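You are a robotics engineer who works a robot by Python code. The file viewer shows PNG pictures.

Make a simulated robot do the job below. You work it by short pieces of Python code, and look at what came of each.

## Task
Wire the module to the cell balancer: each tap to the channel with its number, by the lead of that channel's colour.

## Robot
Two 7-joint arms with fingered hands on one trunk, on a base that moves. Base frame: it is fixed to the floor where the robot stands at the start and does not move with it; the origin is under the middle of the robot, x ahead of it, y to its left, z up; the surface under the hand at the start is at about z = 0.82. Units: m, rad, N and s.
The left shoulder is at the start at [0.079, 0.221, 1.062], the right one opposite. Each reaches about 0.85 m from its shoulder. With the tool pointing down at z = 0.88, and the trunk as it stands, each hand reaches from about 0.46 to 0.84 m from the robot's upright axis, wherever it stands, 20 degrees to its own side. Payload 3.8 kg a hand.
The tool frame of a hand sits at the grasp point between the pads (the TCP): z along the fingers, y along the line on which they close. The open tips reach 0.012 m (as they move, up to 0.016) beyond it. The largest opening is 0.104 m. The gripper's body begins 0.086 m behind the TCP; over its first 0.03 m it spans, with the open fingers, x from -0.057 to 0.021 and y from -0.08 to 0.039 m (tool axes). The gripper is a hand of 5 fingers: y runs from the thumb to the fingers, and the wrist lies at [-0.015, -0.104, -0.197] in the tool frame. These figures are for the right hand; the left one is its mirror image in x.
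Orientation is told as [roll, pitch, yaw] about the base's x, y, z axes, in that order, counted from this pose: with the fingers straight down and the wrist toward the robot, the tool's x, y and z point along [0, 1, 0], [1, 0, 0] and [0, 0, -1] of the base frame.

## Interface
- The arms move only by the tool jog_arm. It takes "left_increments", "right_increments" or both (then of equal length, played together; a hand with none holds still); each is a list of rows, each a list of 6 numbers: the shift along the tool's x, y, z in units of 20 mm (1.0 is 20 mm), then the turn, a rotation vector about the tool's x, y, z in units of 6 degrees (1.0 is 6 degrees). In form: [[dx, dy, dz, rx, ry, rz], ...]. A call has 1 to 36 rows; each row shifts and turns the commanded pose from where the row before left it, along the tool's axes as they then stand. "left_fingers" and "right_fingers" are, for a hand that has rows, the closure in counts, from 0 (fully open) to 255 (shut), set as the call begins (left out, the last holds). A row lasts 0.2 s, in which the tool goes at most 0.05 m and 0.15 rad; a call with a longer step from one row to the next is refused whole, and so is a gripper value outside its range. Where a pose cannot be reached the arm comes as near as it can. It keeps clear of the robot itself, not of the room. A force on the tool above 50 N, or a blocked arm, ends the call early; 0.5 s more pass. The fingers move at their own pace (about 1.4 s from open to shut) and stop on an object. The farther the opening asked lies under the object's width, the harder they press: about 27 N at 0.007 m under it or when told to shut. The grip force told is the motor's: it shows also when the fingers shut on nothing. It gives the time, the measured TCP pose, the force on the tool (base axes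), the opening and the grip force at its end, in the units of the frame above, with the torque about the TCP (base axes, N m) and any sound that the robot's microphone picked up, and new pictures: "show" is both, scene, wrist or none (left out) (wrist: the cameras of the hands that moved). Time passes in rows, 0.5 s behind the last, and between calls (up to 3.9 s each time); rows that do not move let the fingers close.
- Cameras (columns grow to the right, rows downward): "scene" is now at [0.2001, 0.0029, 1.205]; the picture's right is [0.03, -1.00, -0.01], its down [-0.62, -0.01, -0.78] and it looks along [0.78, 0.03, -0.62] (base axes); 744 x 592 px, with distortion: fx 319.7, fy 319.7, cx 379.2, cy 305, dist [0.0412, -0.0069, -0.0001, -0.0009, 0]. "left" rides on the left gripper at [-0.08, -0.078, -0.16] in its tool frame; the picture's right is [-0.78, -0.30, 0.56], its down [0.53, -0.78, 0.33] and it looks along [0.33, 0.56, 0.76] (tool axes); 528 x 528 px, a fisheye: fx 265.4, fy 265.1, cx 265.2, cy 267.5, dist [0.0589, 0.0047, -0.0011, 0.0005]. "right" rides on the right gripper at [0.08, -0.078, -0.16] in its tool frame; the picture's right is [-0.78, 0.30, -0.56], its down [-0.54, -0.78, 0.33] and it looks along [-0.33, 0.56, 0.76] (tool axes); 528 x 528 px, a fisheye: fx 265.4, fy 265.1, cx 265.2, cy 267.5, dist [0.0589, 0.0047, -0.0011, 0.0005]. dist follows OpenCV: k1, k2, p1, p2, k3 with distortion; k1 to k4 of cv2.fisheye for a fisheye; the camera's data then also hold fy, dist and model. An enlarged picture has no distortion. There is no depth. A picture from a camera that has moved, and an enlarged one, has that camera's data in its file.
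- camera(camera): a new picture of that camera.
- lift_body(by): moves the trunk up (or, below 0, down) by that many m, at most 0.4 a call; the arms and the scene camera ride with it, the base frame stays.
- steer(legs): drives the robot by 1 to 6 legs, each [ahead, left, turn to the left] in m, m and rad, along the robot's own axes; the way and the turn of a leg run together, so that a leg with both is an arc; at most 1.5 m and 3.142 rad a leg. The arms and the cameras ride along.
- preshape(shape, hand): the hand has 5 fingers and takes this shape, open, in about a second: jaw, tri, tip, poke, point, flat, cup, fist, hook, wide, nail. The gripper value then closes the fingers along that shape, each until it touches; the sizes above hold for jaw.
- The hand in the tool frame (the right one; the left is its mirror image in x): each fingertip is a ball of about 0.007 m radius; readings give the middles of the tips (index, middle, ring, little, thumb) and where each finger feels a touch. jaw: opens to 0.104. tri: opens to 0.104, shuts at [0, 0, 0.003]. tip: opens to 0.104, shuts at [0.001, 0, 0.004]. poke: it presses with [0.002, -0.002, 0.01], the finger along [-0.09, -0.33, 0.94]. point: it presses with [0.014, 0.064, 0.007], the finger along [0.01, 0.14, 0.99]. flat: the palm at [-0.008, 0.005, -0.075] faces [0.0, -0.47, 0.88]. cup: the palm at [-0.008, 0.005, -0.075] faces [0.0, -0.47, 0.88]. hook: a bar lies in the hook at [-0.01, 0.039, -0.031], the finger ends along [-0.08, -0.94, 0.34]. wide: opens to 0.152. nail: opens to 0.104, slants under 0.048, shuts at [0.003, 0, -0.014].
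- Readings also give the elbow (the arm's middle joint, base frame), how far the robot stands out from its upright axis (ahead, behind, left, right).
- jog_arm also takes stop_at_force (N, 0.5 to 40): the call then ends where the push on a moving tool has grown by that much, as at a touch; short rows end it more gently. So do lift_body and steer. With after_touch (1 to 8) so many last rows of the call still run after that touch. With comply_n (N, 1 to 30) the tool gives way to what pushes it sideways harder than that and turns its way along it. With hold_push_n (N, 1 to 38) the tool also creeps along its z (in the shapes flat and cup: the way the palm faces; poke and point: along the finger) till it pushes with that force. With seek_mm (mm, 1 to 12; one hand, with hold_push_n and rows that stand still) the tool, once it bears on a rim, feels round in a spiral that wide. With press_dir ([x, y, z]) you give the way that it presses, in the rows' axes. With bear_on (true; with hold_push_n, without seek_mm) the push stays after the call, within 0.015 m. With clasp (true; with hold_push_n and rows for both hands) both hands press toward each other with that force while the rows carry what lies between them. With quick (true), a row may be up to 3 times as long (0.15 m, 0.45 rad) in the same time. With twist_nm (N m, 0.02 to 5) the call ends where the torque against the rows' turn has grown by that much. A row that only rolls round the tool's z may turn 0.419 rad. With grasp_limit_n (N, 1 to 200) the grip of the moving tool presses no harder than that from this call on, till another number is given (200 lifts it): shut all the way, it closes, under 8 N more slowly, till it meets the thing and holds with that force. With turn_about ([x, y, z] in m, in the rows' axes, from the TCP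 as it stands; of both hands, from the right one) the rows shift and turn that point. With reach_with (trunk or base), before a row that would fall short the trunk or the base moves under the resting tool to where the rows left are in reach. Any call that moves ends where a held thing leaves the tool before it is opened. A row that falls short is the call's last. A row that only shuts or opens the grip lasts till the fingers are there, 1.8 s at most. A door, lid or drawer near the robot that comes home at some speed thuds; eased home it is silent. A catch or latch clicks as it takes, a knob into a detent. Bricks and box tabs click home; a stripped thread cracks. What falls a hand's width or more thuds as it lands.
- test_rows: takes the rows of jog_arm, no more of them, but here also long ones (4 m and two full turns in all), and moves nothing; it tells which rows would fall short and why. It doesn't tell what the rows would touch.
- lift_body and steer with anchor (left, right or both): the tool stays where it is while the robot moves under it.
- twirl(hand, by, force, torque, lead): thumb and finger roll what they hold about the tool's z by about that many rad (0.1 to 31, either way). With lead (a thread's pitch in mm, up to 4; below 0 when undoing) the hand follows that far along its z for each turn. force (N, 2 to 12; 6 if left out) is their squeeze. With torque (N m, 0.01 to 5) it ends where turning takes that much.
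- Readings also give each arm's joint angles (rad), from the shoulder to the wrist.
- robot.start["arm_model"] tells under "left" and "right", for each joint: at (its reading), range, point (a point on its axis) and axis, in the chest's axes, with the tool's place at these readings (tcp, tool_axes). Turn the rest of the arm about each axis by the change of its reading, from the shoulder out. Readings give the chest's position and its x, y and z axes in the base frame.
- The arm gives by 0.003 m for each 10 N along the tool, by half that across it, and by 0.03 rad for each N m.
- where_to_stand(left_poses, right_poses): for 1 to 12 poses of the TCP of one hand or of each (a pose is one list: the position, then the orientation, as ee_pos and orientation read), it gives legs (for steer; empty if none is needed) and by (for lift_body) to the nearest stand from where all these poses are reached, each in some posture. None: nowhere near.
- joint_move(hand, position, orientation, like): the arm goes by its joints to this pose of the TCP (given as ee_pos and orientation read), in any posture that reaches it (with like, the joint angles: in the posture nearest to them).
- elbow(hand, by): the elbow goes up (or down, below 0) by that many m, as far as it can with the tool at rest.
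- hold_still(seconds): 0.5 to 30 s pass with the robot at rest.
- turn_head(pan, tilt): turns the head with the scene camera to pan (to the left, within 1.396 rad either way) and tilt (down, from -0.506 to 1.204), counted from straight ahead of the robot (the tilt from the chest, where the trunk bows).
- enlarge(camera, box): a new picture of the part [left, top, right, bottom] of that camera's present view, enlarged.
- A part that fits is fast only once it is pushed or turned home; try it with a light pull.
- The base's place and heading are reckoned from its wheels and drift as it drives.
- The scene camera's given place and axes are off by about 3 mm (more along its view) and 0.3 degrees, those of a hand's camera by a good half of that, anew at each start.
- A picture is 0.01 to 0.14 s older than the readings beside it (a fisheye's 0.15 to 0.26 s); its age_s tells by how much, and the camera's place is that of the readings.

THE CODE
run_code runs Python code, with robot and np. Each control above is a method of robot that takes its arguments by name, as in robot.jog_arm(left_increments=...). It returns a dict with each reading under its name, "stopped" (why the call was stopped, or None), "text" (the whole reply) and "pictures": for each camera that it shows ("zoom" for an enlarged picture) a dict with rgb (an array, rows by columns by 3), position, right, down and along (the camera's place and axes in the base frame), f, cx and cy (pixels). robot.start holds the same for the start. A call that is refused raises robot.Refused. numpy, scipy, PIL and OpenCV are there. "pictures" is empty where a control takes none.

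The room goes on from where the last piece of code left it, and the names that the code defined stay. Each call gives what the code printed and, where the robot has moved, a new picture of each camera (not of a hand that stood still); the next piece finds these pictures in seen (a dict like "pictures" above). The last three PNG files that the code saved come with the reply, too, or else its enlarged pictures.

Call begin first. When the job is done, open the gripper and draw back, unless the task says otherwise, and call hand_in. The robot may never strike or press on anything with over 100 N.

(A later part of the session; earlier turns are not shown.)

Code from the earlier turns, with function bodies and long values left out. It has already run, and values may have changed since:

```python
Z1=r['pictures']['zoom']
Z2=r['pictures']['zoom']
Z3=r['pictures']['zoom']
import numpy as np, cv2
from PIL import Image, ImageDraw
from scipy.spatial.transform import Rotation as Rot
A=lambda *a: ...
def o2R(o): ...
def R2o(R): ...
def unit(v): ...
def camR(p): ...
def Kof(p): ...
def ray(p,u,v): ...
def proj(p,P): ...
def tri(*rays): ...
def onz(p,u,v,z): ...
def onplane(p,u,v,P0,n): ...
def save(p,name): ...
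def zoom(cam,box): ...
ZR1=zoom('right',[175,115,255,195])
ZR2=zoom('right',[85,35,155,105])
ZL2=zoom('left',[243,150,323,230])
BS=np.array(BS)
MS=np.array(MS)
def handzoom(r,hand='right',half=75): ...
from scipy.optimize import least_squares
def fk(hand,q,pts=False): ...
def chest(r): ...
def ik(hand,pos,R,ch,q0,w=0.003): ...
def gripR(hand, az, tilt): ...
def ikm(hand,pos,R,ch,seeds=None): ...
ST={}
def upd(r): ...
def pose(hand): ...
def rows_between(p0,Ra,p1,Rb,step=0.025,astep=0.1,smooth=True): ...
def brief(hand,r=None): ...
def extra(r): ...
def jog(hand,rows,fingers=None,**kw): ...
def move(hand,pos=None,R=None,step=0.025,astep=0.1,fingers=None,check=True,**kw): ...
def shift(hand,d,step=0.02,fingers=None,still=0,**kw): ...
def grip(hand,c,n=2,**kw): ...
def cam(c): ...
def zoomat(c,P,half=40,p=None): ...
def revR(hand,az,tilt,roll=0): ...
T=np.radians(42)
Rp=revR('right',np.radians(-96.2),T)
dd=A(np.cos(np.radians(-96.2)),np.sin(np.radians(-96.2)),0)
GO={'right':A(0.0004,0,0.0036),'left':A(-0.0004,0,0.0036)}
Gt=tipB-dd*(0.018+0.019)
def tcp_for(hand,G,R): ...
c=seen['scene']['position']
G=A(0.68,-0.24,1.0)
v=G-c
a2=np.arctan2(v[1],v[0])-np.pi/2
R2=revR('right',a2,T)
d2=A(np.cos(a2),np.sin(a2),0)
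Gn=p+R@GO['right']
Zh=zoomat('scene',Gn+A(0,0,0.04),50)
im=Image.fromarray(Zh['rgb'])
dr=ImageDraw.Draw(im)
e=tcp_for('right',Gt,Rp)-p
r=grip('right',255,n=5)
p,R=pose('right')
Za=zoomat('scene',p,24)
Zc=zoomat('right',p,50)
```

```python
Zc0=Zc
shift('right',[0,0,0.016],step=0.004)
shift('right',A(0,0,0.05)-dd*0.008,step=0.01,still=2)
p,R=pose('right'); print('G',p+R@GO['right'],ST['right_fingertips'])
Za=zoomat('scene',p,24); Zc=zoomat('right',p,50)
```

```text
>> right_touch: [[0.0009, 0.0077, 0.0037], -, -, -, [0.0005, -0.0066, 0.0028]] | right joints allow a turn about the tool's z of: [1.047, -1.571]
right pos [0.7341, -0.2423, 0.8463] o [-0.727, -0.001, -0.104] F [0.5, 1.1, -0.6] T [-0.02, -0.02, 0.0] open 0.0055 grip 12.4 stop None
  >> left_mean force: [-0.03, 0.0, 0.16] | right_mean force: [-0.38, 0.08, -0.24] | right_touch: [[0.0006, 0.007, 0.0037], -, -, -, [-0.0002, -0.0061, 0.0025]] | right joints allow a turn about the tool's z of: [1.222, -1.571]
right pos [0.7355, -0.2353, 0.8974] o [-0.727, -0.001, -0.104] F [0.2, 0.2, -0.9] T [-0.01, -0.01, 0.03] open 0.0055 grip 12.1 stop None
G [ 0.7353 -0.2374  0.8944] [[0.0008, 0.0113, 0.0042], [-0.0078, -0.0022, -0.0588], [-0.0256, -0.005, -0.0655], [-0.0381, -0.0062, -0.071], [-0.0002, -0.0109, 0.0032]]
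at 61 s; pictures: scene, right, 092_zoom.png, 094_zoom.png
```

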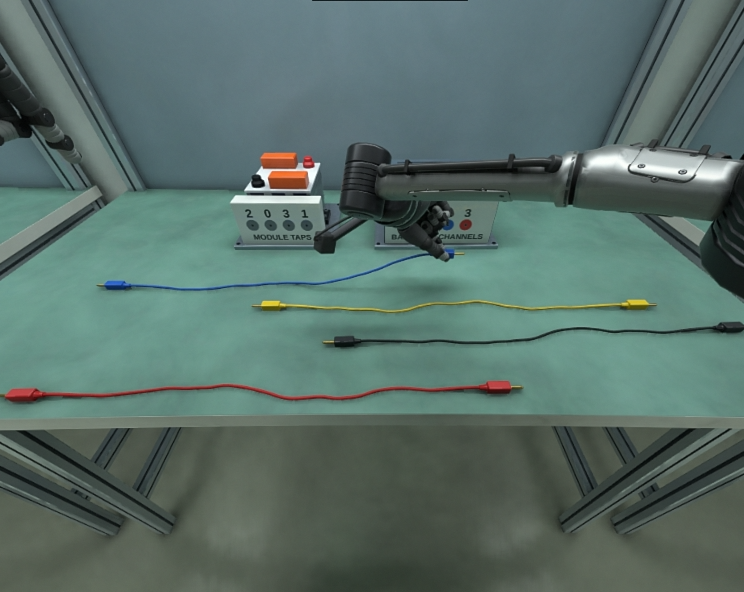

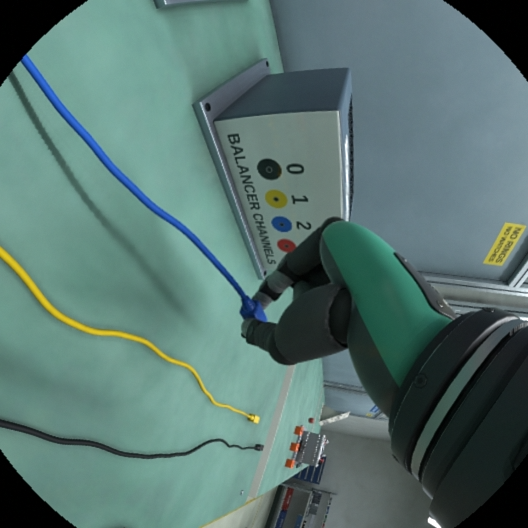

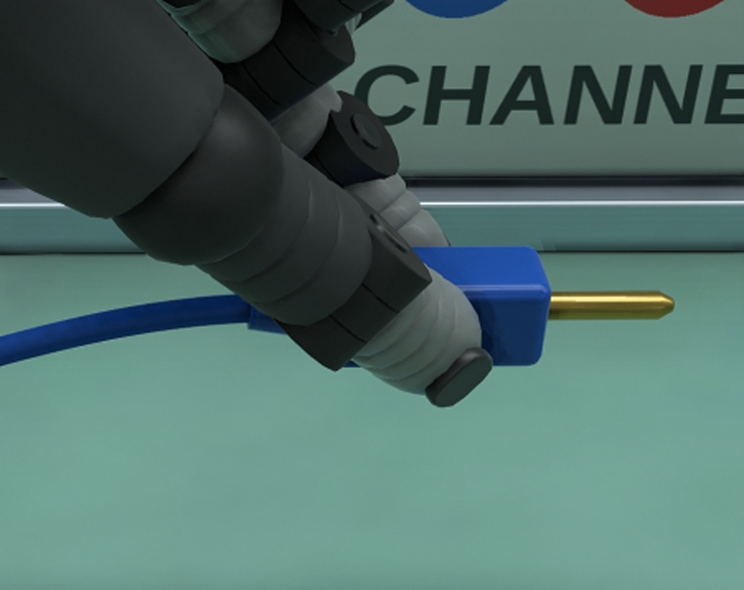

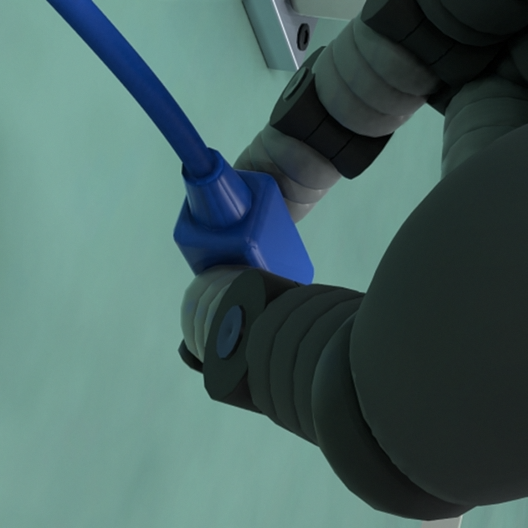

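```python
AZ=np.radians(-6.3); N=A(np.cos(AZ),np.sin(AZ),0); Lf=A(-np.sin(AZ),np.cos(AZ),0); UP=A(0,0,1)
ZRsock=zoomat('right',BS.mean(0),50)
Ri=revR('right',AZ,T)
S2=BS[2]+A(0,0.003,-0.005)
move('right',tcp_for('right',S2-N*0.10+UP*0.01,Ri),Ri,step=0.012,astep=0.07)
brief('right'); print(ST['right_joint angles'],ST['right_elbow'])
p,R=pose('right')
Za=zoomat('scene',p+N*0.04,30); Zc=zoomat('right',p+N*0.04,60)
```

```text
>> right_touch: [[0.0003, 0.0072, 0.0039], -, -, -, [0.0001, -0.0056, 0.0031]] | right joints allow a turn about the tool's z of: [0.175, -2.618]
  moved right [ 0.7531 -0.2658  0.8882] err mm [-0.3  3.1 -1.3] deg [ 0.   0.1 -0.1] F [-0.9, 1.1, -0.3] 
right pos [0.7531, -0.2658, 0.8882] o [-0.731, 0.0, 1.459] F [-0.9, 1.1, -0.3] T [0.0, -0.04, 0.04] open 0.0056 grip 12.3 stop None
[2.04, 0.857, -1.913, 1.599, 1.955, -0.478, -1.274] [0.3382, -0.5161, 1.0977]
at 68 s; pictures: scene, right, 097_zoom.png, 101_zoom.png, 103_zoom.png
```

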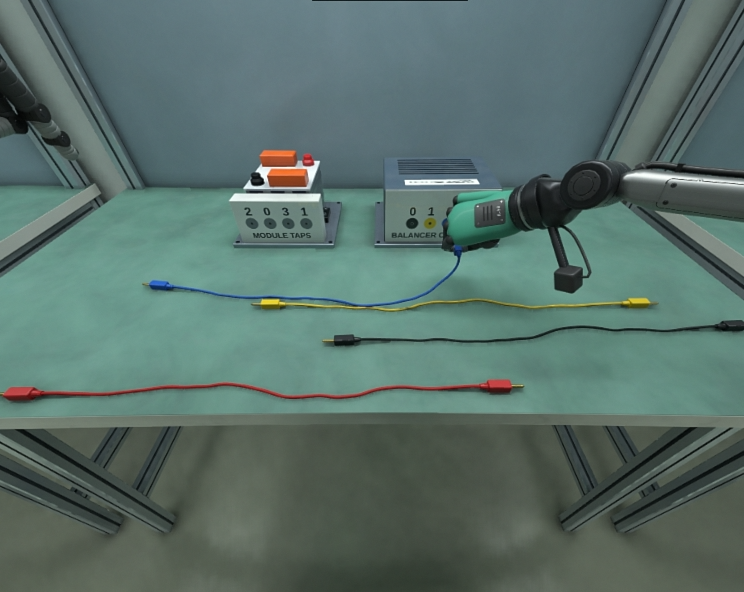

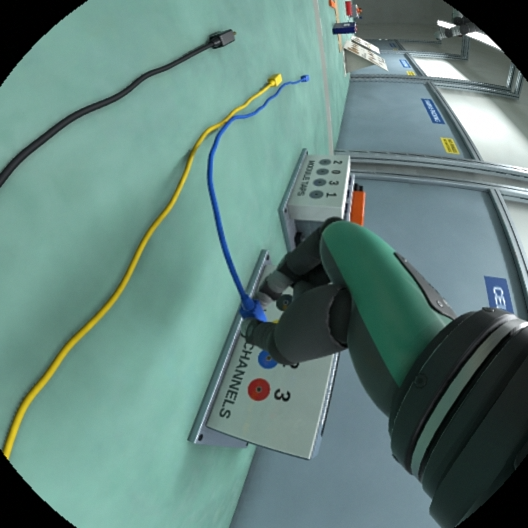

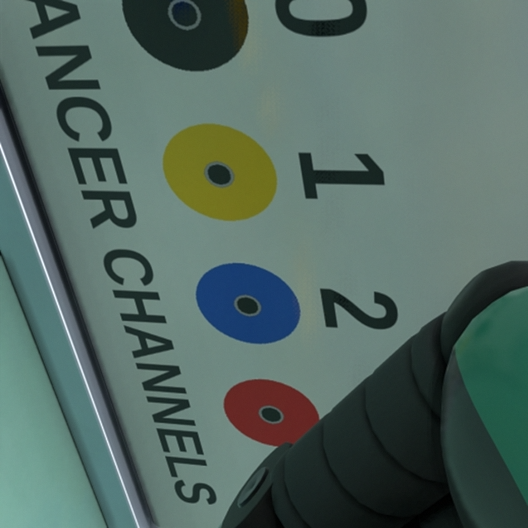

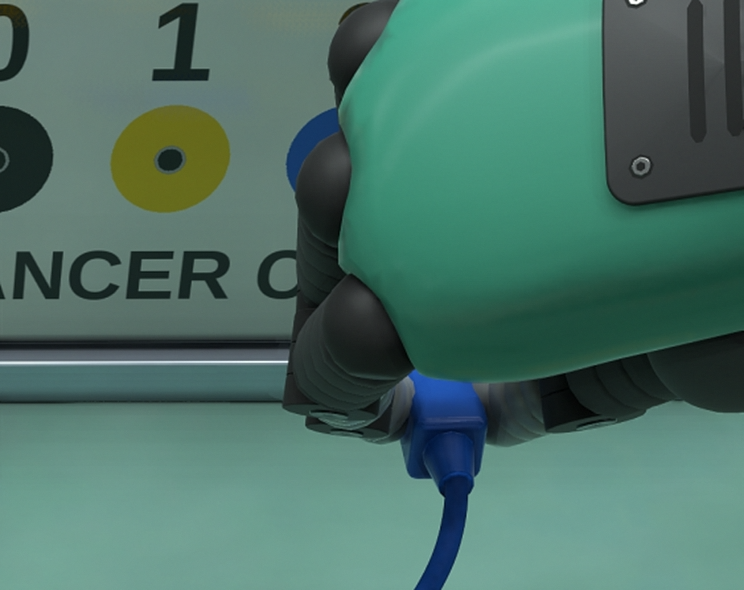

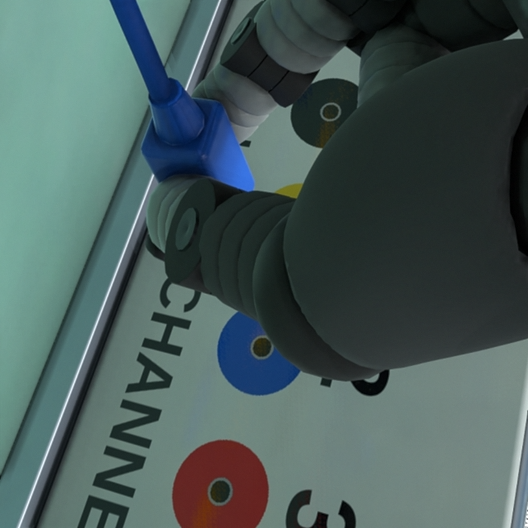

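```python
ZRs2=Zc; Zs_1=Za
RiL=revR('left',AZ,T)
move('left',[0.78,-0.02,0.97],RiL,fingers=180)
print(ST['left_joint angles'],ST['left_elbow'])
p,R=pose('right')
Zl=zoomat('left',p+N*0.06,40)
```

```text
>> right_touch: [[0.002, 0.007, 0.0036], -, -, -, [0.0008, -0.0053, 0.003]] | left joints allow a turn about the tool's z of: [2.443, -3.665]
  moved left [ 0.7791 -0.0204  0.969 ] err mm [-0.9 -0.4 -1. ] deg [-0.1  0.1  0.1] F [-0.9, 0.1, 0.2] 
[1.602, 0.78, -1.098, 1.574, 1.527, -0.962, -1.112] [0.4427, 0.3105, 1.028]
at 74 s; pictures: scene, left, 108_zoom.png
```

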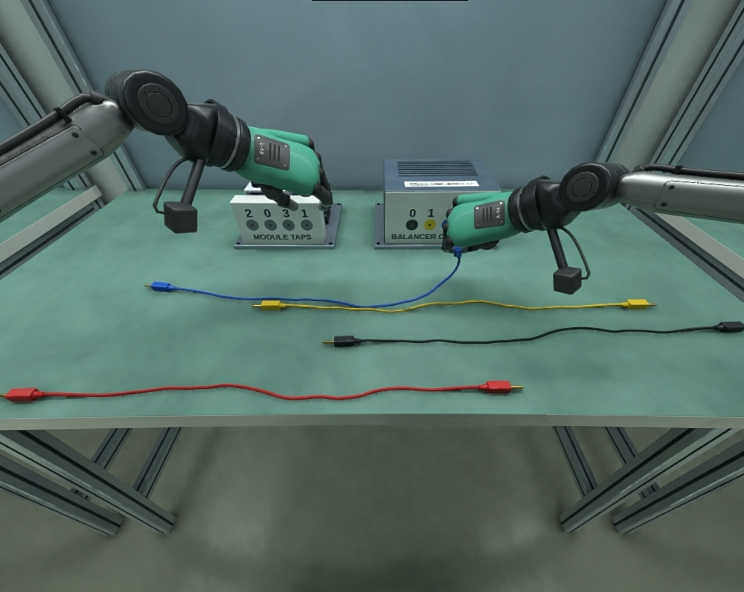

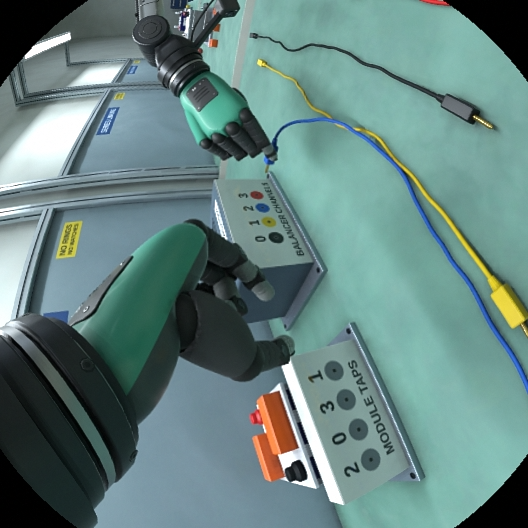

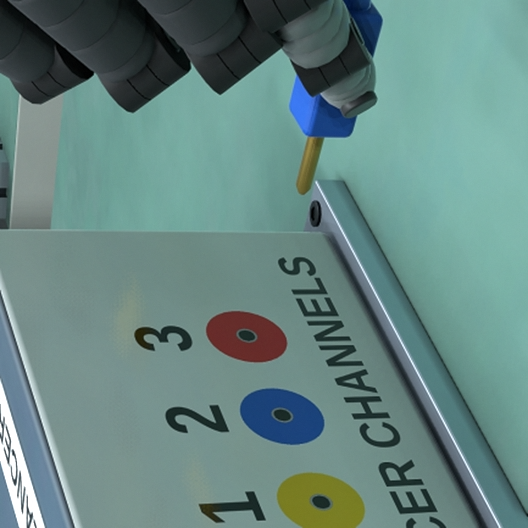

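```python
lib4=r'''
from scipy import ndimage as ndi
def rectify(p,C,e1,e2,half=0.02,res=0.0001):
    n=int(half/res); s=np.arange(-n,n+1)*res; a,b=np.meshgrid(s,s)
    P=C+a.reshape(-1,1)*e1+b.reshape(-1,1)*e2
    q=dict(p); uv=proj(q,P).astype(np.float32).reshape(2*n+1,2*n+1,2)
    return cv2.remap(p['rgb'],uv[...,0],uv[...,1],cv2.INTER_CUBIC,borderValue=0),n,res
def findsock(p,C,half=0.026):
    im,n,res=rectify(p,C,-Lf,-UP,half,0.0002)
    g=cv2.GaussianBlur(im.astype(np.float32),(0,0),1.0)
    gx=cv2.Sobel(g,cv2.CV_32F,1,0); gy=cv2.Sobel(g,cv2.CV_32F,0,1)
    gr=g.mean(2); m=20; yy,xx=np.mgrid[-m:m+1,-m:m+1]; rr=np.hypot(xx,yy)*res*1000
    k=np.where(rr<2.1,-1.,0)/np.sum(rr<2.1)+np.where((rr>2.45)&(rr<3.1),1.,0)/np.sum((rr>2.45)&(rr<3.1))
    s1=cv2.filter2D(gr,-1,k.astype(np.float32))
    mag=np.minimum(np.sqrt((gx**2+gy**2).sum(2)),120); m=70; yy,xx=np.mgrid[-m:m+1,-m:m+1]; rr=np.hypot(xx,yy)*res*1000
    k2=np.exp(-0.5*((rr-12)/0.4)**2); s2=cv2.filter2D(mag,-1,(k2/k2.sum()).astype(np.float32))
    s=s2+s1; w=int(0.011/res); sub=s[n-w:n+w+1,n-w:n+w+1]; j,i=np.unravel_index(sub.argmax(),sub.shape); j+=n-w; i+=n-w
    di=0.5*(s[j,i-1]-s[j,i+1])/(s[j,i-1]-2*s[j,i]+s[j,i+1]); dj=0.5*(s[j-1,i]-s[j+1,i])/(s[j-1,i]-2*s[j,i]+s[j+1,i])
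    X=C-Lf*(i+di-n)*res-UP*(j+dj-n)*res
    return proj(p,X),float(s1[j,i]),float(s2[j,i])
'''
open('lib4.py','w').write(lib4); exec(lib4)
B0=BS+A(0.003,0.002,-0.005); M0=MS+A(0.003,0.002,-0.005)
Zl2=zoomat('left',B0.mean(0),40); Zl3=zoomat('left',M0.mean(0),65); Zr3=zoomat('right',M0.mean(0),30); Zs3=zoomat('scene',M0.mean(0),30)
OBS=[]
def addobs(p,camname,stand,box,idx):
    for i in idx:
        uv,a,b=findsock(p,(B0 if box=='B' else M0)[i]); print(camname,box,i,uv.round(1),round(a),round(b))
        OBS.append(dict(p={k:v for k,v in p.items() if k!='rgb'},cam=camname,stand=stand,box=box,i=i,uv=uv))
for a in [(Z1,'scene',0,'B',range(4)),(Z3,'left',0,'B',range(4)),(ZR1,'right',0,'B',range(4)),(Z2,'scene',0,'M',range(4)),(ZL2,'left',0,'M',range(4)),(ZR2,'right',0,'M',range(4)),
  (ZRsock,'right',1,'B',[1,2,3]),(ZRs2,'right',1,'B',[0,2,3]),(Zs_1,'scene',1,'B',[1]),(Zh,'scene',1,'B',[1,2,3]),(Zl2,'left',1,'B',range(4)),(Zl3,'left',1,'M',range(4)),(Zr3,'right',1,'M',range(4)),(Zs3,'scene',1,'M',range(4))]:
    addobs(*a)
```

```text
scene B 0 [240.5 382.3] 53 101
scene B 1 [324.6 386.5] 52 97
scene B 2 [409.6 390.8] 55 97
scene B 3 [495.8 395.3] 55 101
left B 0 [163.1 422.4] 54 113
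left B 1 [214.1 387.1] 61 101
left B 2 [268.4 349.6] 63 109
left B 3 [326.5 309.4] 61 109
right B 0 [174.3 149.7] 47 105
right B 1 [248.4 218.8] 52 99
right B 2 [319.7 285.5] 54 102
right B 3 [388.7 350. ] 51 104
scene M 0 [213.7 396.8] 56 89
scene M 1 [299.3 401.2] 56 91
scene M 2 [385.8 405.6] 55 93
scene M 3 [473.2 410. ] 58 92
left M 0 [149.7 336.2] 54 98
left M 1 [230.2 280.5] 57 95
left M 2 [314.9 221.9] 53 97
left M 3 [404.  160.3] 58 93
right M 0 [191.7 220.8] 45 100
right M 1 [255.7 280.5] 46 100
right M 2 [317.  337.8] 45 101
right M 3 [375.9 392.7] 46 102
right B 1 [218.8 173.8] 50 83
right B 2 [247.1 304.7] 51 85
right B 3 [271.  414.2] 48 73
right B 0 [330.  111.6] 49 55
right B 2 [261.6 347.1] 47 60
right B 3 [219.7 491.3] 46 72
scene B 1 [169.7 159.2] 45 91
scene B 1 [132.4 549.5] 50 94
scene B 2 [239.4 549.2] 52 94
scene B 3 [346.6 548.9] 52 79
left B 0 [340.8 423.5] 50 100
left B 1 [295.9 323.2] 51 100
left B 2 [255.1 231.7] 52 96
left B 3 [217.8 148.1] 43 102
left M 0 [308.1 402.6] 59 82
left M 1 [250.9 274.6] 56 88
left M 2 [202.4 165.8] 58 88
left M 3 [160.6  72.3] 57 92
right M 0 [290.7 139.7] 37 92
right M 1 [266.7 222.2] 45 88
right M 2 [240.7 311.9] 44 92
right M 3 [212.3 409.8] 49 88
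scene M 0 [ 98.7 276.8] 44 85
scene M 1 [274.  276.2] 47 83
scene M 2 [449.3 275.6] 47 84
scene M 3 [624.8 274.9] 47 84
at 74 s; pictures: 113_zoom.png, 115_zoom.png, 117_zoom.png
```

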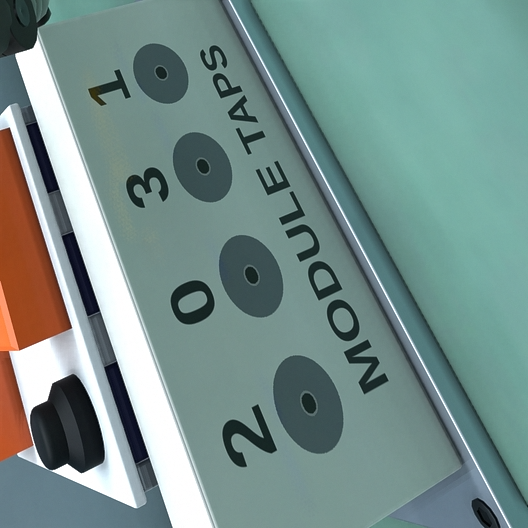

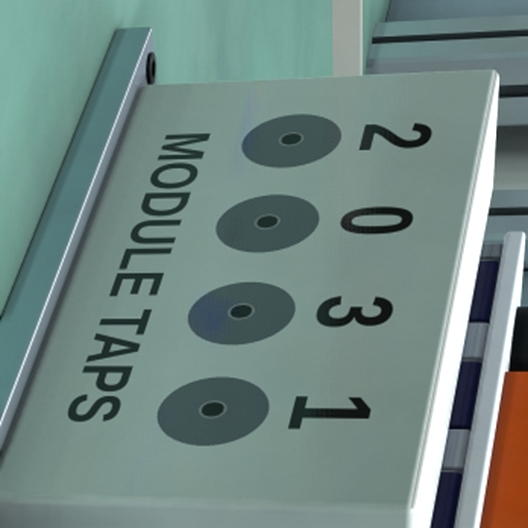

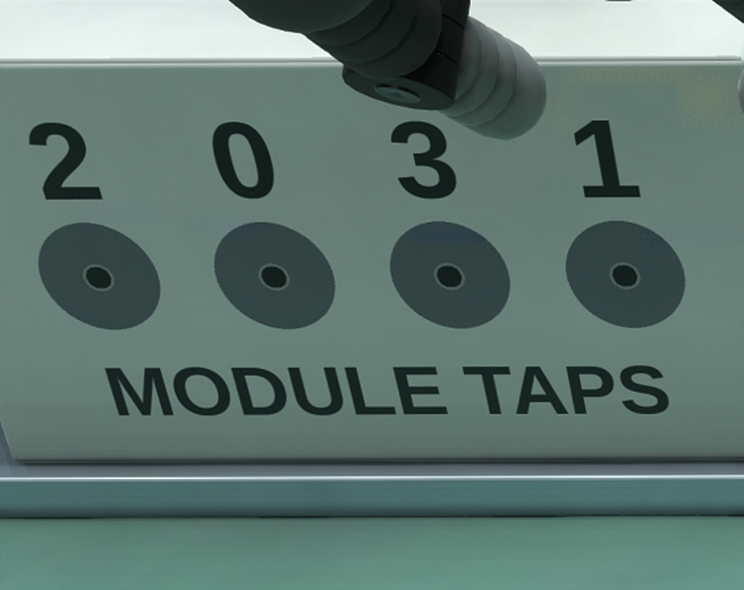

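```python
lib5=r'''
CAL=globals().get('CAL',{c:np.zeros(6) for c in ['scene','left','right']})
def corr(p,c,x=None):
    x=CAL[c] if x is None else x
    R=camR(p); q=dict(p); q['position']=np.array(p['position'])+R@x[:3]; R2=R@Rot.from_rotvec(x[3:]).as_matrix()
    q['right'],q['down'],q['along']=R2.T; return q
def socks(v,sp): 
    l=A(-np.sin(v[3]),np.cos(v[3]),0); return np.array([v[:3]-l*sp*(i-1.5) for i in range(4)])
def BA(OBS,verbose=True):
    keys=[]
    for o in OBS:
        k=(o['cam'],)+tuple(np.round(o['p']['position'],5))
        if k not in keys: keys.append(k)
        o['k']=keys.index(k)
    cams=['scene','left','right']; nk=len(keys); ns=max(o['stand'] for o in OBS)
    def un(x): return dict(zip(cams,x[:18].reshape(3,6))),x[18:22],x[22:26],x[26],x[27:30],x[30:].reshape(nk,6)
    def f(x,parts=False):
        C,b,m,sp,dr,pn=un(x); S={'B':socks(b,sp),'M':socks(m,sp)}; res=[]
        for o in OBS:
            P=S[o['box']][o['i']]
            if o['stand']==0: P=Rot.from_rotvec([0,0,dr[2]]).apply(P)+A(dr[0],dr[1],0)
            res.append((proj(corr(o['p'],o['cam'],C[o['cam']]+pn[o['k']]),P)-o['uv'])/0.6)
        pr=[C['scene']/A(.002,.002,.004,.004,.004,.004),C['left']/A(.0012,.0012,.0025,.0025,.0025,.0025),C['right']/A(.0012,.0012,.0025,.0025,.0025,.0025),dr/A(.006,.006,.006),(pn/A(.0004,.0004,.0004,.0012,.0012,.0012)).ravel()]
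        return np.array(res) if parts else np.r_[np.ravel(res),np.concatenate(pr)]
    x0=np.r_[np.zeros(18),B0.mean(0),AZ,M0.mean(0),AZ,0.036,np.zeros(3+6*nk)]
    s=least_squares(f,x0,x_scale=0.001,max_nfev=15)
    C,b,m,sp,dr,pn=un(s.x); sd=np.sqrt(np.diag(np.linalg.inv(s.jac.T@s.jac)))
    print('rms px',np.sqrt((f(s.x,True)**2).mean())*0.6,'cost',s.cost); print({k:v*1000 for k,v in C.items()}); print(b,np.degrees(b[3]),m,np.degrees(m[3]),sp,dr); print('sd mm',sd[18:27]*1000); print('pic noise',np.abs(pn).max(0)*1000)
    return C,socks(b,sp),socks(m,sp)
'''
open('lib5.py','w').write(lib5); exec(lib5)
CAL,SB,SM=BA(OBS); print(SB,SM)
```

```text
rms px 0.08681404259226423 cost 5.181046817688338
{'scene': array([-0.1841,  0.922 ,  3.6962, -3.1097, -4.4701,  0.7731]), 'left': array([-0.2684,  0.3185, -0.5572, -0.743 , -1.5814, -0.1594]), 'right': array([-0.0723,  1.4103, -2.1419, -1.412 , -0.0199,  0.4845])}
[ 0.8612 -0.2629  0.8754 -0.1037] -5.943708406343074 [ 0.8948  0.0552  0.8753 -0.1034] -5.926213793787931 0.03598827894129439 [ 0.0009 -0.002  -0.0005]
sd mm [0.51   0.6399 0.7877 2.5283 0.7732 0.7515 0.7918 2.3165 0.079 ]
pic noise [0.1057 0.2507 0.095  0.7716 0.4868 0.3003]
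[[ 0.8668 -0.2092  0.8754]
 [ 0.8631 -0.245   0.8754]
 [ 0.8593 -0.2808  0.8754]
 [ 0.8556 -0.3166  0.8754]] [[0.9003 0.1089 0.8753]
 [0.8966 0.0731 0.8753]
 [0.8929 0.0373 0.8753]
 [0.8892 0.0015 0.8753]]
at 74 s; pictures: none, as the robot has not moved
```

```python
im=Image.open('092_zoom.png'); print(im.info)
AZ=np.radians(-5.94); N=A(np.cos(AZ),np.sin(AZ),0); Lf=A(-np.sin(AZ),np.cos(AZ),0)
Ri=revR('right',AZ,T); RiL=revR('left',AZ,T)
move('right',tcp_for('right',SB[2]-N*0.053,Ri),Ri,step=0.01)
p,R=pose('right'); 
Zl=zoomat('left',p+N*0.015,32); Zc=zoomat('right',p,40); Za=zoomat('scene',p,20)
```

```text
Traceback (most recent call last):
  File "code24", line 2, in <module>
    im=Image.open('092_zoom.png'); print(im.info)
FileNotFoundError: [Errno 2] No such file or directory: '092_zoom.png'
at 74 s; pictures: none, as the robot has not moved
```

```python
AZ=np.radians(-5.94); N=A(np.cos(AZ),np.sin(AZ),0); Lf=A(-np.sin(AZ),np.cos(AZ),0)
Ri=revR('right',AZ,T); RiL=revR('left',AZ,T)
def zc(c,P,half=40):
    z=corr(zoomat(c,P,half),c); z['poses']={h:pose(h) for h in ('left','right')}; return z
move('right',tcp_for('right',SB[2]-N*0.053,Ri),Ri,step=0.01)
p,R=pose('right'); 
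Zl=zc('left',p+N*0.015,32); Zc=zc('right',p,40); Za=zc('scene',p,20)
```

```text
>> right_touch: [[0.0008, 0.0058, 0.0042], -, -, -, [0.0, -0.006, 0.0027]] | right joints allow a turn about the tool's z of: [0.349, -2.269]
  moved right [ 0.8044 -0.2743  0.8804] err mm [-0.1  0.8  2. ] deg [-0.5 -0.   0.1] F [0.4, 0.4, -0.1]
at 76 s; pictures: scene, right, 121_zoom.png, 123_zoom.png, 125_zoom.png
```

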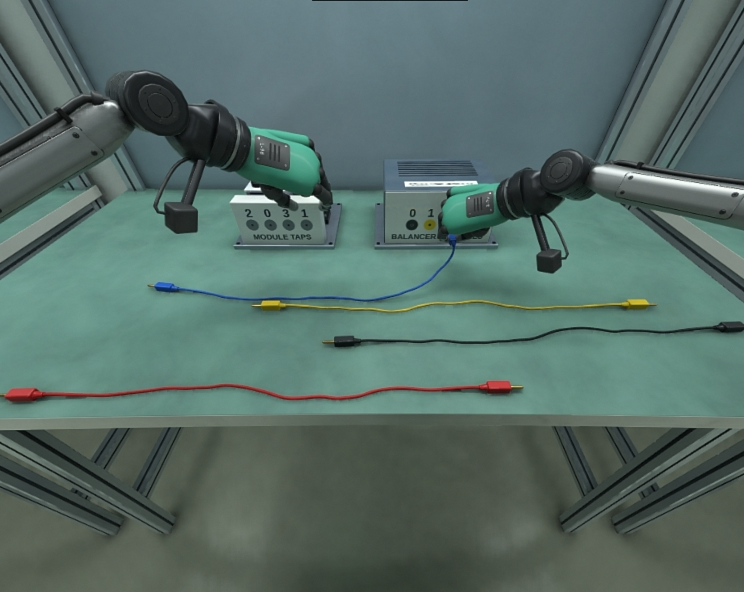

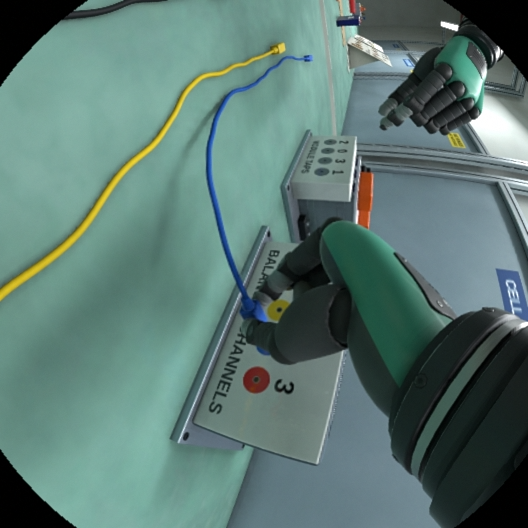

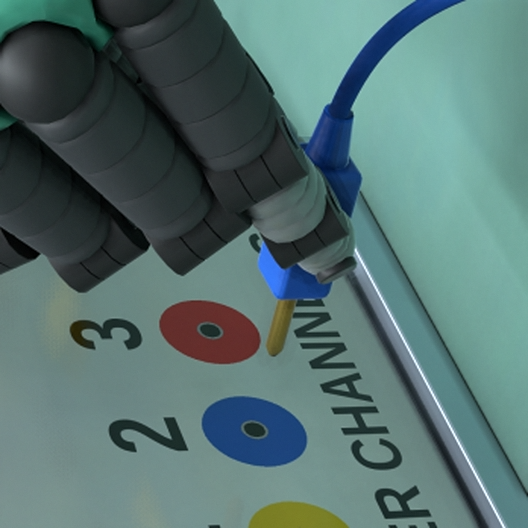

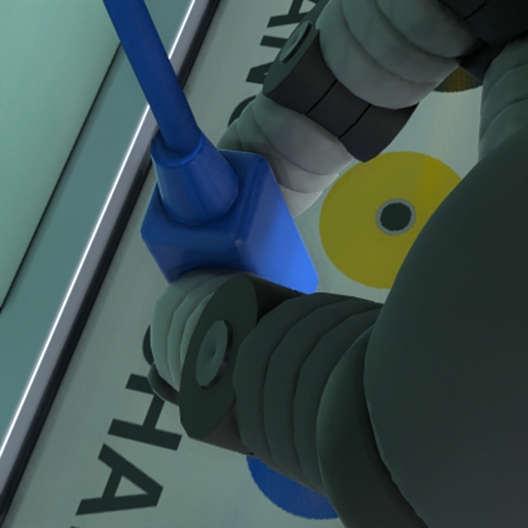

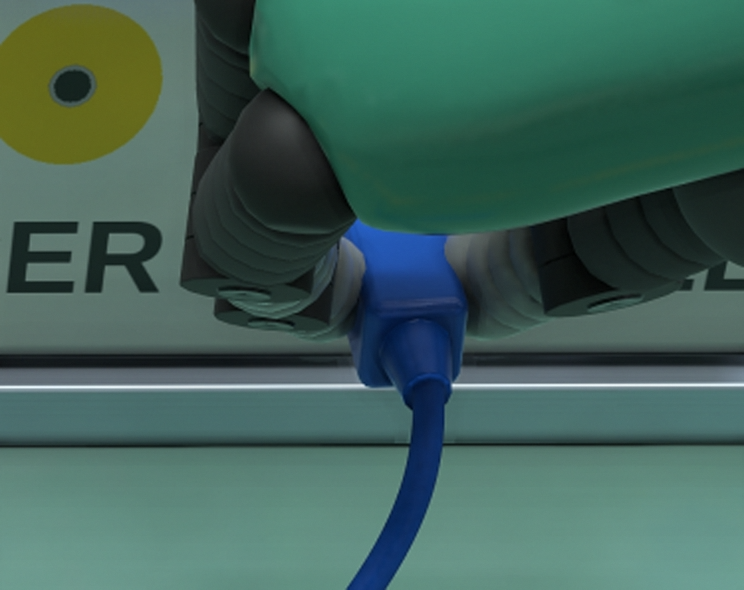

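```python
lib6=r'''
PIN,BODY,REL,PW,PH=0.018,0.030,0.010,0.012,0.014
def plugR(azm,el,roll=0): return Rot.from_euler('ZYX',[azm,-el,roll]).as_matrix()
def wire(tip,R):
    c=lambda a,b,d: tip+R@A(a,b,d); L=[]
    for sy in (-1,1):
        for sz in (-1,1): L.append((c(-PIN,sy*PW/2,sz*PH/2),c(-PIN-BODY,sy*PW/2,sz*PH/2)))
    for a in (-PIN,-PIN-BODY):
        for s in (-1,1):
            L.append((c(a,s*PW/2,-PH/2),c(a,s*PW/2,PH/2))); L.append((c(a,-PW/2,s*PH/2),c(a,PW/2,s*PH/2)))
    L.append((tip,c(-PIN-BODY-REL,0,0))); return L
def overlay(pics,tip,R,pts=(),name='ov.png',crop=None):
    ims=[]
    for p in pics:
        k=1.0; im=Image.fromarray(p['rgb']); dr=ImageDraw.Draw(im)
        if tip is not None:
            for a,b in wire(tip,R): dr.line([tuple(proj(p,a)),tuple(proj(p,b))],fill=(255,255,255))
        for P in pts:
            u,v=proj(p,P); dr.ellipse([u-2,v-2,u+2,v+2],outline=(255,0,255))
        ims.append(im)
    W=sum(i.width for i in ims); H=max(i.height for i in ims); o=Image.new('RGB',(W,H)); x=0
    for i in ims: o.paste(i,(x,0)); x+=i.width
    o.save(name)
def fitplug(obs,tip0,az0,el0=0,roll=0):
    # obs: (pic, local point, uv)
    def f(x):
        R=plugR(x[3],x[4],roll); r=[proj(p,x[:3]+R@np.array(l))-uv for p,l,uv in obs]
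        return np.r_[np.ravel(r),(x[3]-az0)/0.2,(x[4]-el0)/0.2]
    s=least_squares(f,np.r_[tip0,az0,el0],x_scale=[.001]*3+[.02]*2)
    print('fit tip',s.x[:3],'az',np.degrees(s.x[3]).round(1),'el',np.degrees(s.x[4]).round(1),'res',s.fun[:-2].round(1))
    return s.x[:3],plugR(s.x[3],s.x[4],roll)
TIP=(0,0,0); RELE=(-0.058,0,0); RELB=(-0.048,0,0); PINB=(-0.018,0,0)
def rel(P,S): d=np.array(P)-S; return (A(d@N,d@Lf,d[2])*1000).round(1)
'''
open('lib6.py','w').write(lib6); exec(lib6)
tip,Rg=fitplug([(Zl,TIP,(272,355)),(Zl,RELE,(340,111)),(Zc,RELE,(177,150)),(Za,RELE,(428,392))],SB[2]-N*0.015,AZ)
print(rel(tip,SB[2]), rel(tip,p+R@GO['right']))
overlay([Zl,Zc,Za],tip,Rg,SB)
```

```text
fit tip [ 0.8416 -0.2811  0.8735] az -7.7 el -1.0 res [-0.   0.  -9.5  7.4 -4.3 -5.3  4.2  0.7]
[-17.6  -2.2  -1.9] [35.6 -2.9 -3.9]
at 76 s; pictures: ov.png
```

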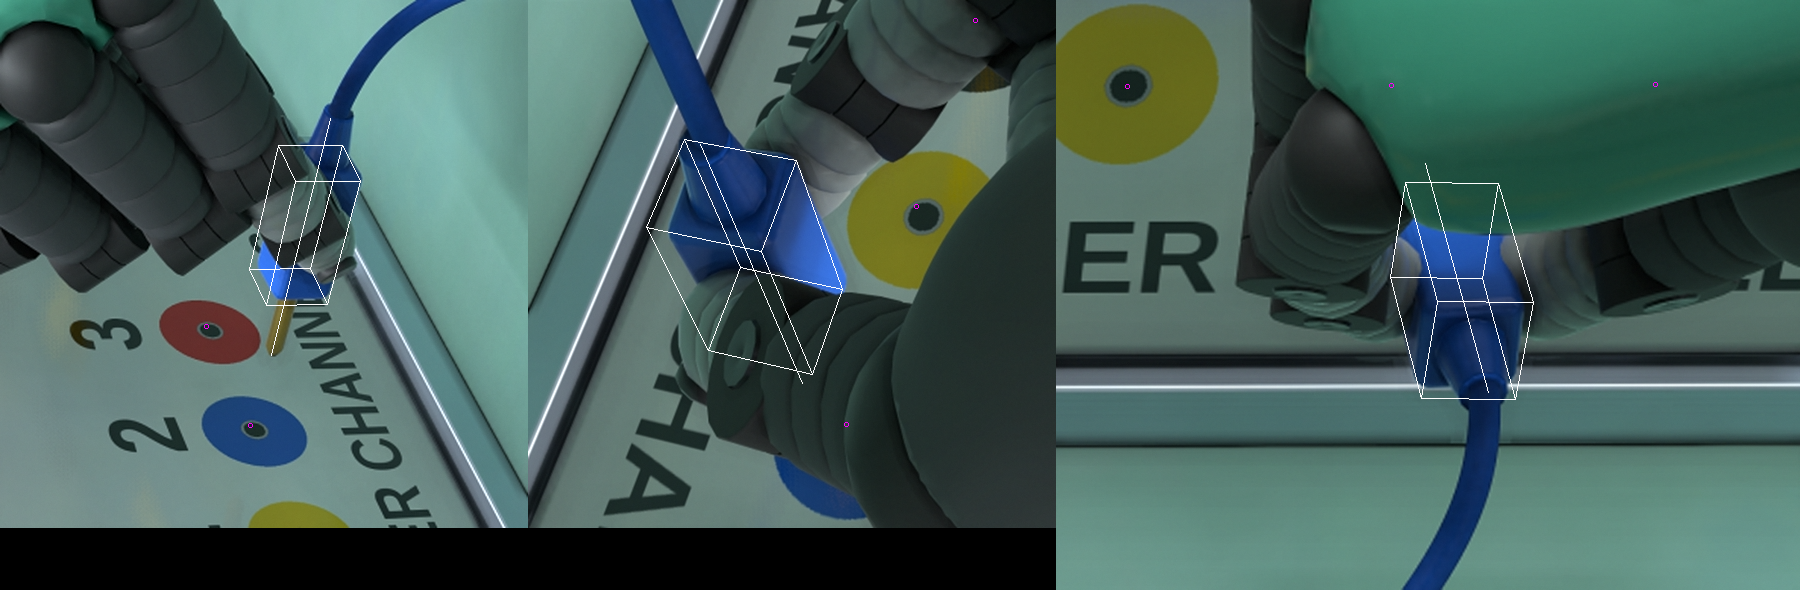

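```python
lib6=lib6.replace("0.012,0.014","0.012,0.012")+r'''
def lock(p,S,verbose=True,minq=(30,40)):
    H,W=p['rgb'].shape[:2]; ob=[]
    for P in S:
        u,v=proj(p,P)
        if not(15<u<W-15 and 15<v<H-15): continue
        uv,a,b=findsock(p,P)
        if a>minq[0] and b>minq[1] and np.linalg.norm(uv-(u,v))<25: ob.append((P,uv))
    if not ob: print('lock: no socket'); return p
    f=lambda x: np.r_[np.ravel([proj(corr(p,None,x),P)-uv for P,uv in ob])/0.4,x/A(.0006,.0006,.0006,.002,.002,.002)]
    s=least_squares(f,np.zeros(6),x_scale=.001)
    if verbose: print('lock',len(ob),(s.x*1000).round(1))
    return corr(p,None,s.x)
def C(a,sy,sz,i=0.0006): return (-PIN-i if a=='F' else -PIN-BODY+i, sy*(PW/2-i), sz*(PH/2-i))
'''
open('lib6.py','w').write(lib6); exec(lib6)
Zl,Zc,Za=[lock(z,SB) for z in (Zl,Zc,Za)]
tip,Rg=fitplug([(Zl,TIP,(272,355)),(Zl,RELE,(340,111)),(Zc,RELE,(177,150)),(Za,RELE,(428,392)),(Zc,C('R',-1,1),(240,242)),(Zc,C('F',-1,1),(316,284)),(Zc,C('R',-1,-1),(143,236)),(Za,C('R',-1,1),(463,304))],SB[2]-N*0.015,AZ)
print(rel(tip,SB[2]), rel(tip,p+R@GO['right']))
overlay([Zl,Zc,Za],tip,Rg,SB)
```

```text
lock 2 [-0.3 -0.3  0.   1.3 -0.9  0. ]
lock 1 [-0.6 -0.9  0.2  2.6 -1.7  0.1]
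lock 1 [-0.   0.   0.  -0.2 -0.2 -0. ]
fit tip [ 0.8386 -0.2674  0.8776] az 6.4 el 2.5 res [  8.2  27.1  -6.4  -4.2  -1.8  -0.6  16.8   9.4   1.   -5.8   3.3  22.2  10.7 -15.6  -1.9   8. ]
[-22.   11.2   2.1] [31.2 10.4  0.1]
at 76 s; pictures: ov.png
```

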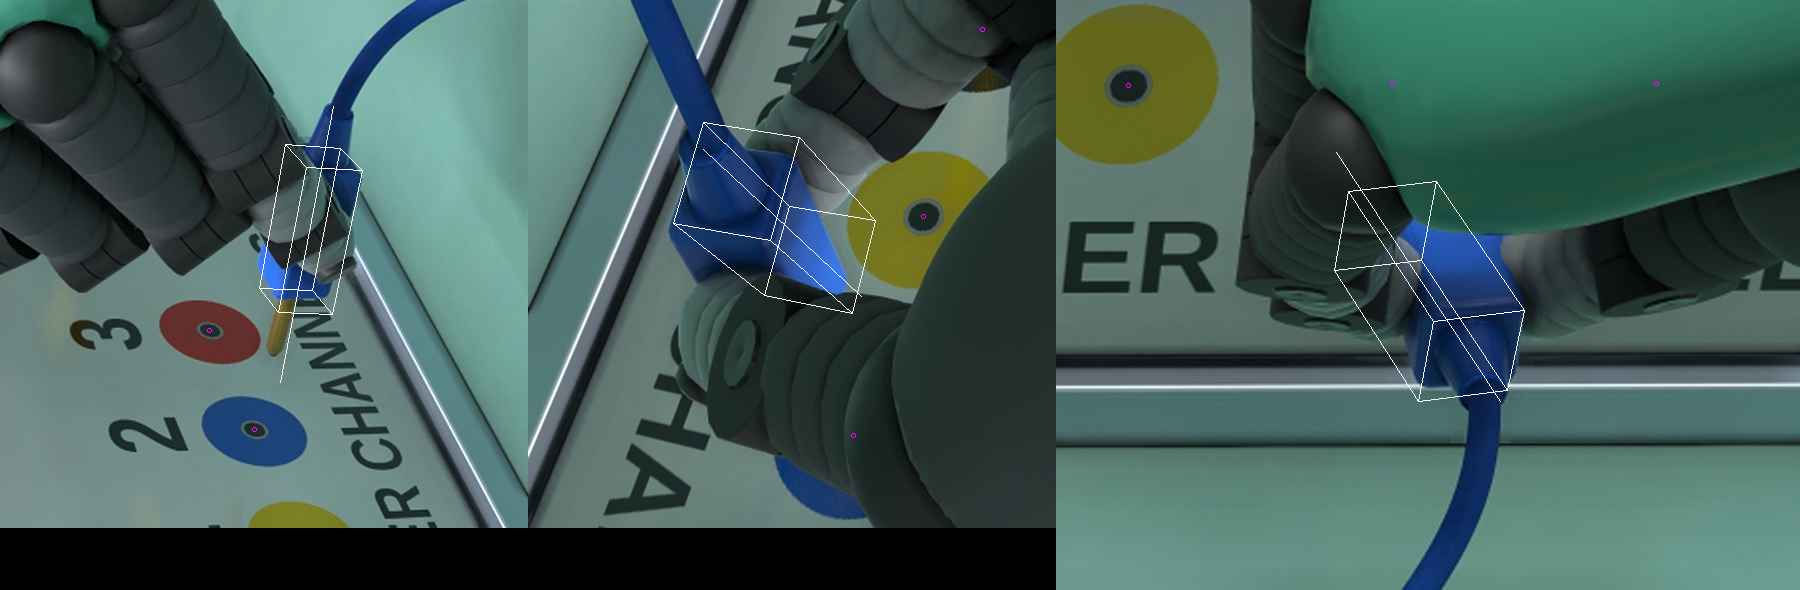

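```python
tip,Rg=fitplug([(Zl,TIP,(272,355)),(Zl,RELE,(340,111)),(Zc,RELE,(177,150)),(Za,RELE,(428,392)),(Zc,C('R',-1,1),(240,242)),(Zc,C('F',1,1),(317,283)),(Zc,C('R',1,1),(261,156)),(Zc,C('R',-1,-1),(143,236)),(Za,C('R',-1,1),(463,304))],SB[2]-N*0.015,AZ)
print(rel(tip,SB[2]), rel(tip,p+R@GO['right']))
overlay([Zl,Zc,Za],tip,Rg,SB)
```

```text
fit tip [ 0.8403 -0.2786  0.8753] az -6.0 el 0.5 res [-0.   5.4 -4.7  6.5  4.1 -4.6  3.4  4.8 -5.4  4.1  1.6 -0.2  4.9  6.6  3.3 -6.7  4.   9.1]
[-19.2   0.2  -0.1] [34.  -0.6 -2.1]
at 76 s; pictures: ov.png
```

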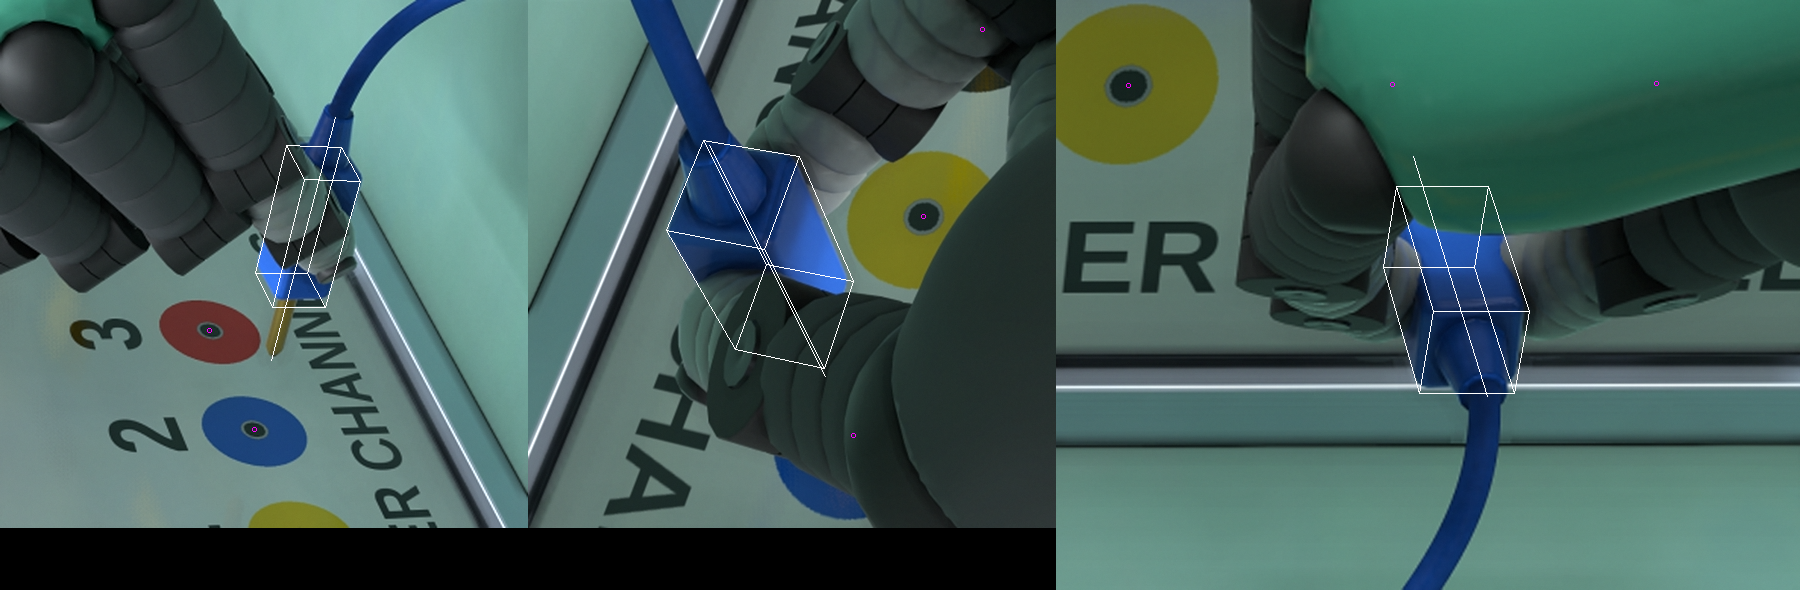

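```python
TL=R.T@(tip-p)   # tip in tool frame
def tipnow(hand): 
    p,R=pose(hand); return p+R@TL
shift('right',N*0.015,step=0.003,stop_at_force=3)
print(rel(tipnow('right'),SB[2]))
Zl=lock(zc('left',SB[2]-N*0.01,22),SB)
overlay([Zl],None,None,[SB[2],tipnow('right')])
```

```text
>> right_touch: [[0.0008, 0.0069, 0.0041], -, -, -, [0.0, -0.0055, 0.0027]] | right joints allow a turn about the tool's z of: [0.349, -1.92]
right pos [0.8187, -0.2748, 0.8809] o [-0.735, 0.006, 1.468] F [0.4, -0.7, 0.0] T [0.0, -0.02, -0.01] open 0.0052 grip 12.1 stop None
[-4.9  1.1  0.4]
lock 3 [-0.4 -0.6  0.2  1.2 -0.9  0.5]
at 77 s; pictures: scene, right, ov.png
```

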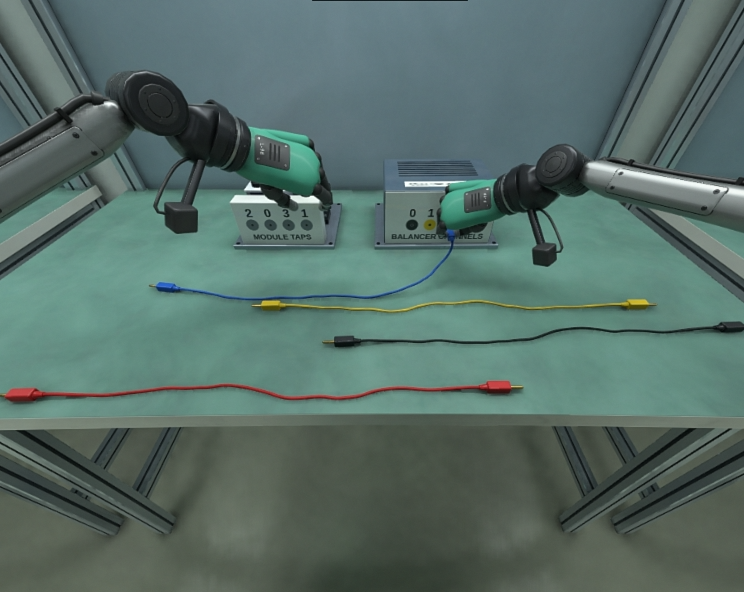

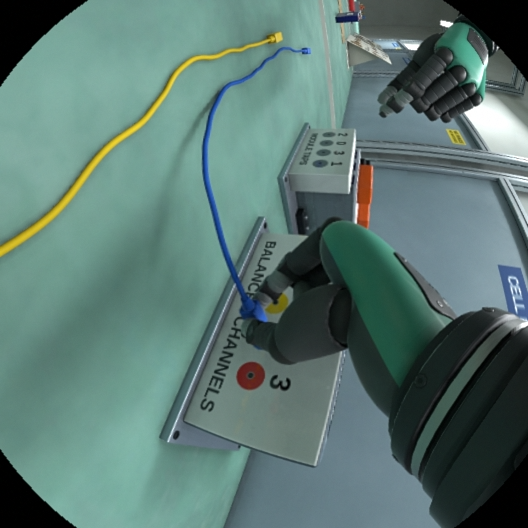

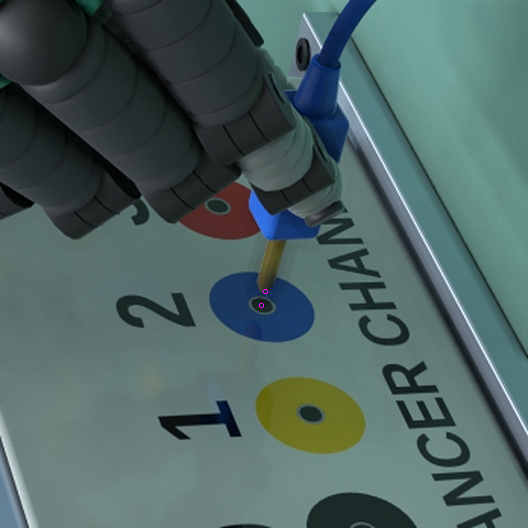

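```python
shift('right',-Lf*0.0006-UP*0.0002+N*0.001)
print(rel(tipnow('right'),SB[2]))
shift('right',N*0.010,step=0.001,stop_at_force=4)
print(rel(tipnow('right'),SB[2]))
Zl=lock(zc('left',SB[2]-N*0.01,22),SB)
overlay([Zl],None,None,[SB[2],tipnow('right')])
```

```text
>> right_touch: [[0.0002, 0.0069, 0.0045], -, -, -, [-0.0003, -0.0064, 0.0029]] | right joints allow a turn about the tool's z of: [0.349, -1.92]
right pos [0.8206, -0.2748, 0.8793] o [-0.735, 0.006, 1.466] F [0.2, 0.1, -0.7] T [0.0, 0.04, -0.01] open 0.0052 grip 12.3 stop None
[-3.   1.3 -1.2]
  >> right_touch: [[0.0007, 0.0068, 0.004], -, -, -, [0.001, -0.006, 0.003]] | right joints allow a turn about the tool's z of: [0.524, -1.222]
right pos [0.8287, -0.2753, 0.879] o [-0.733, 0.006, 1.468] F [-2.3, 1.6, 0.9] T [-0.01, 0.0, -0.01] open 0.0052 grip 18.8 stop None
[ 5.1  1.7 -1.5]
lock 1 [-0.3 -0.3 -0.1  1.6 -1.2 -0.2]
at 81 s; pictures: scene, right, ov.png
```

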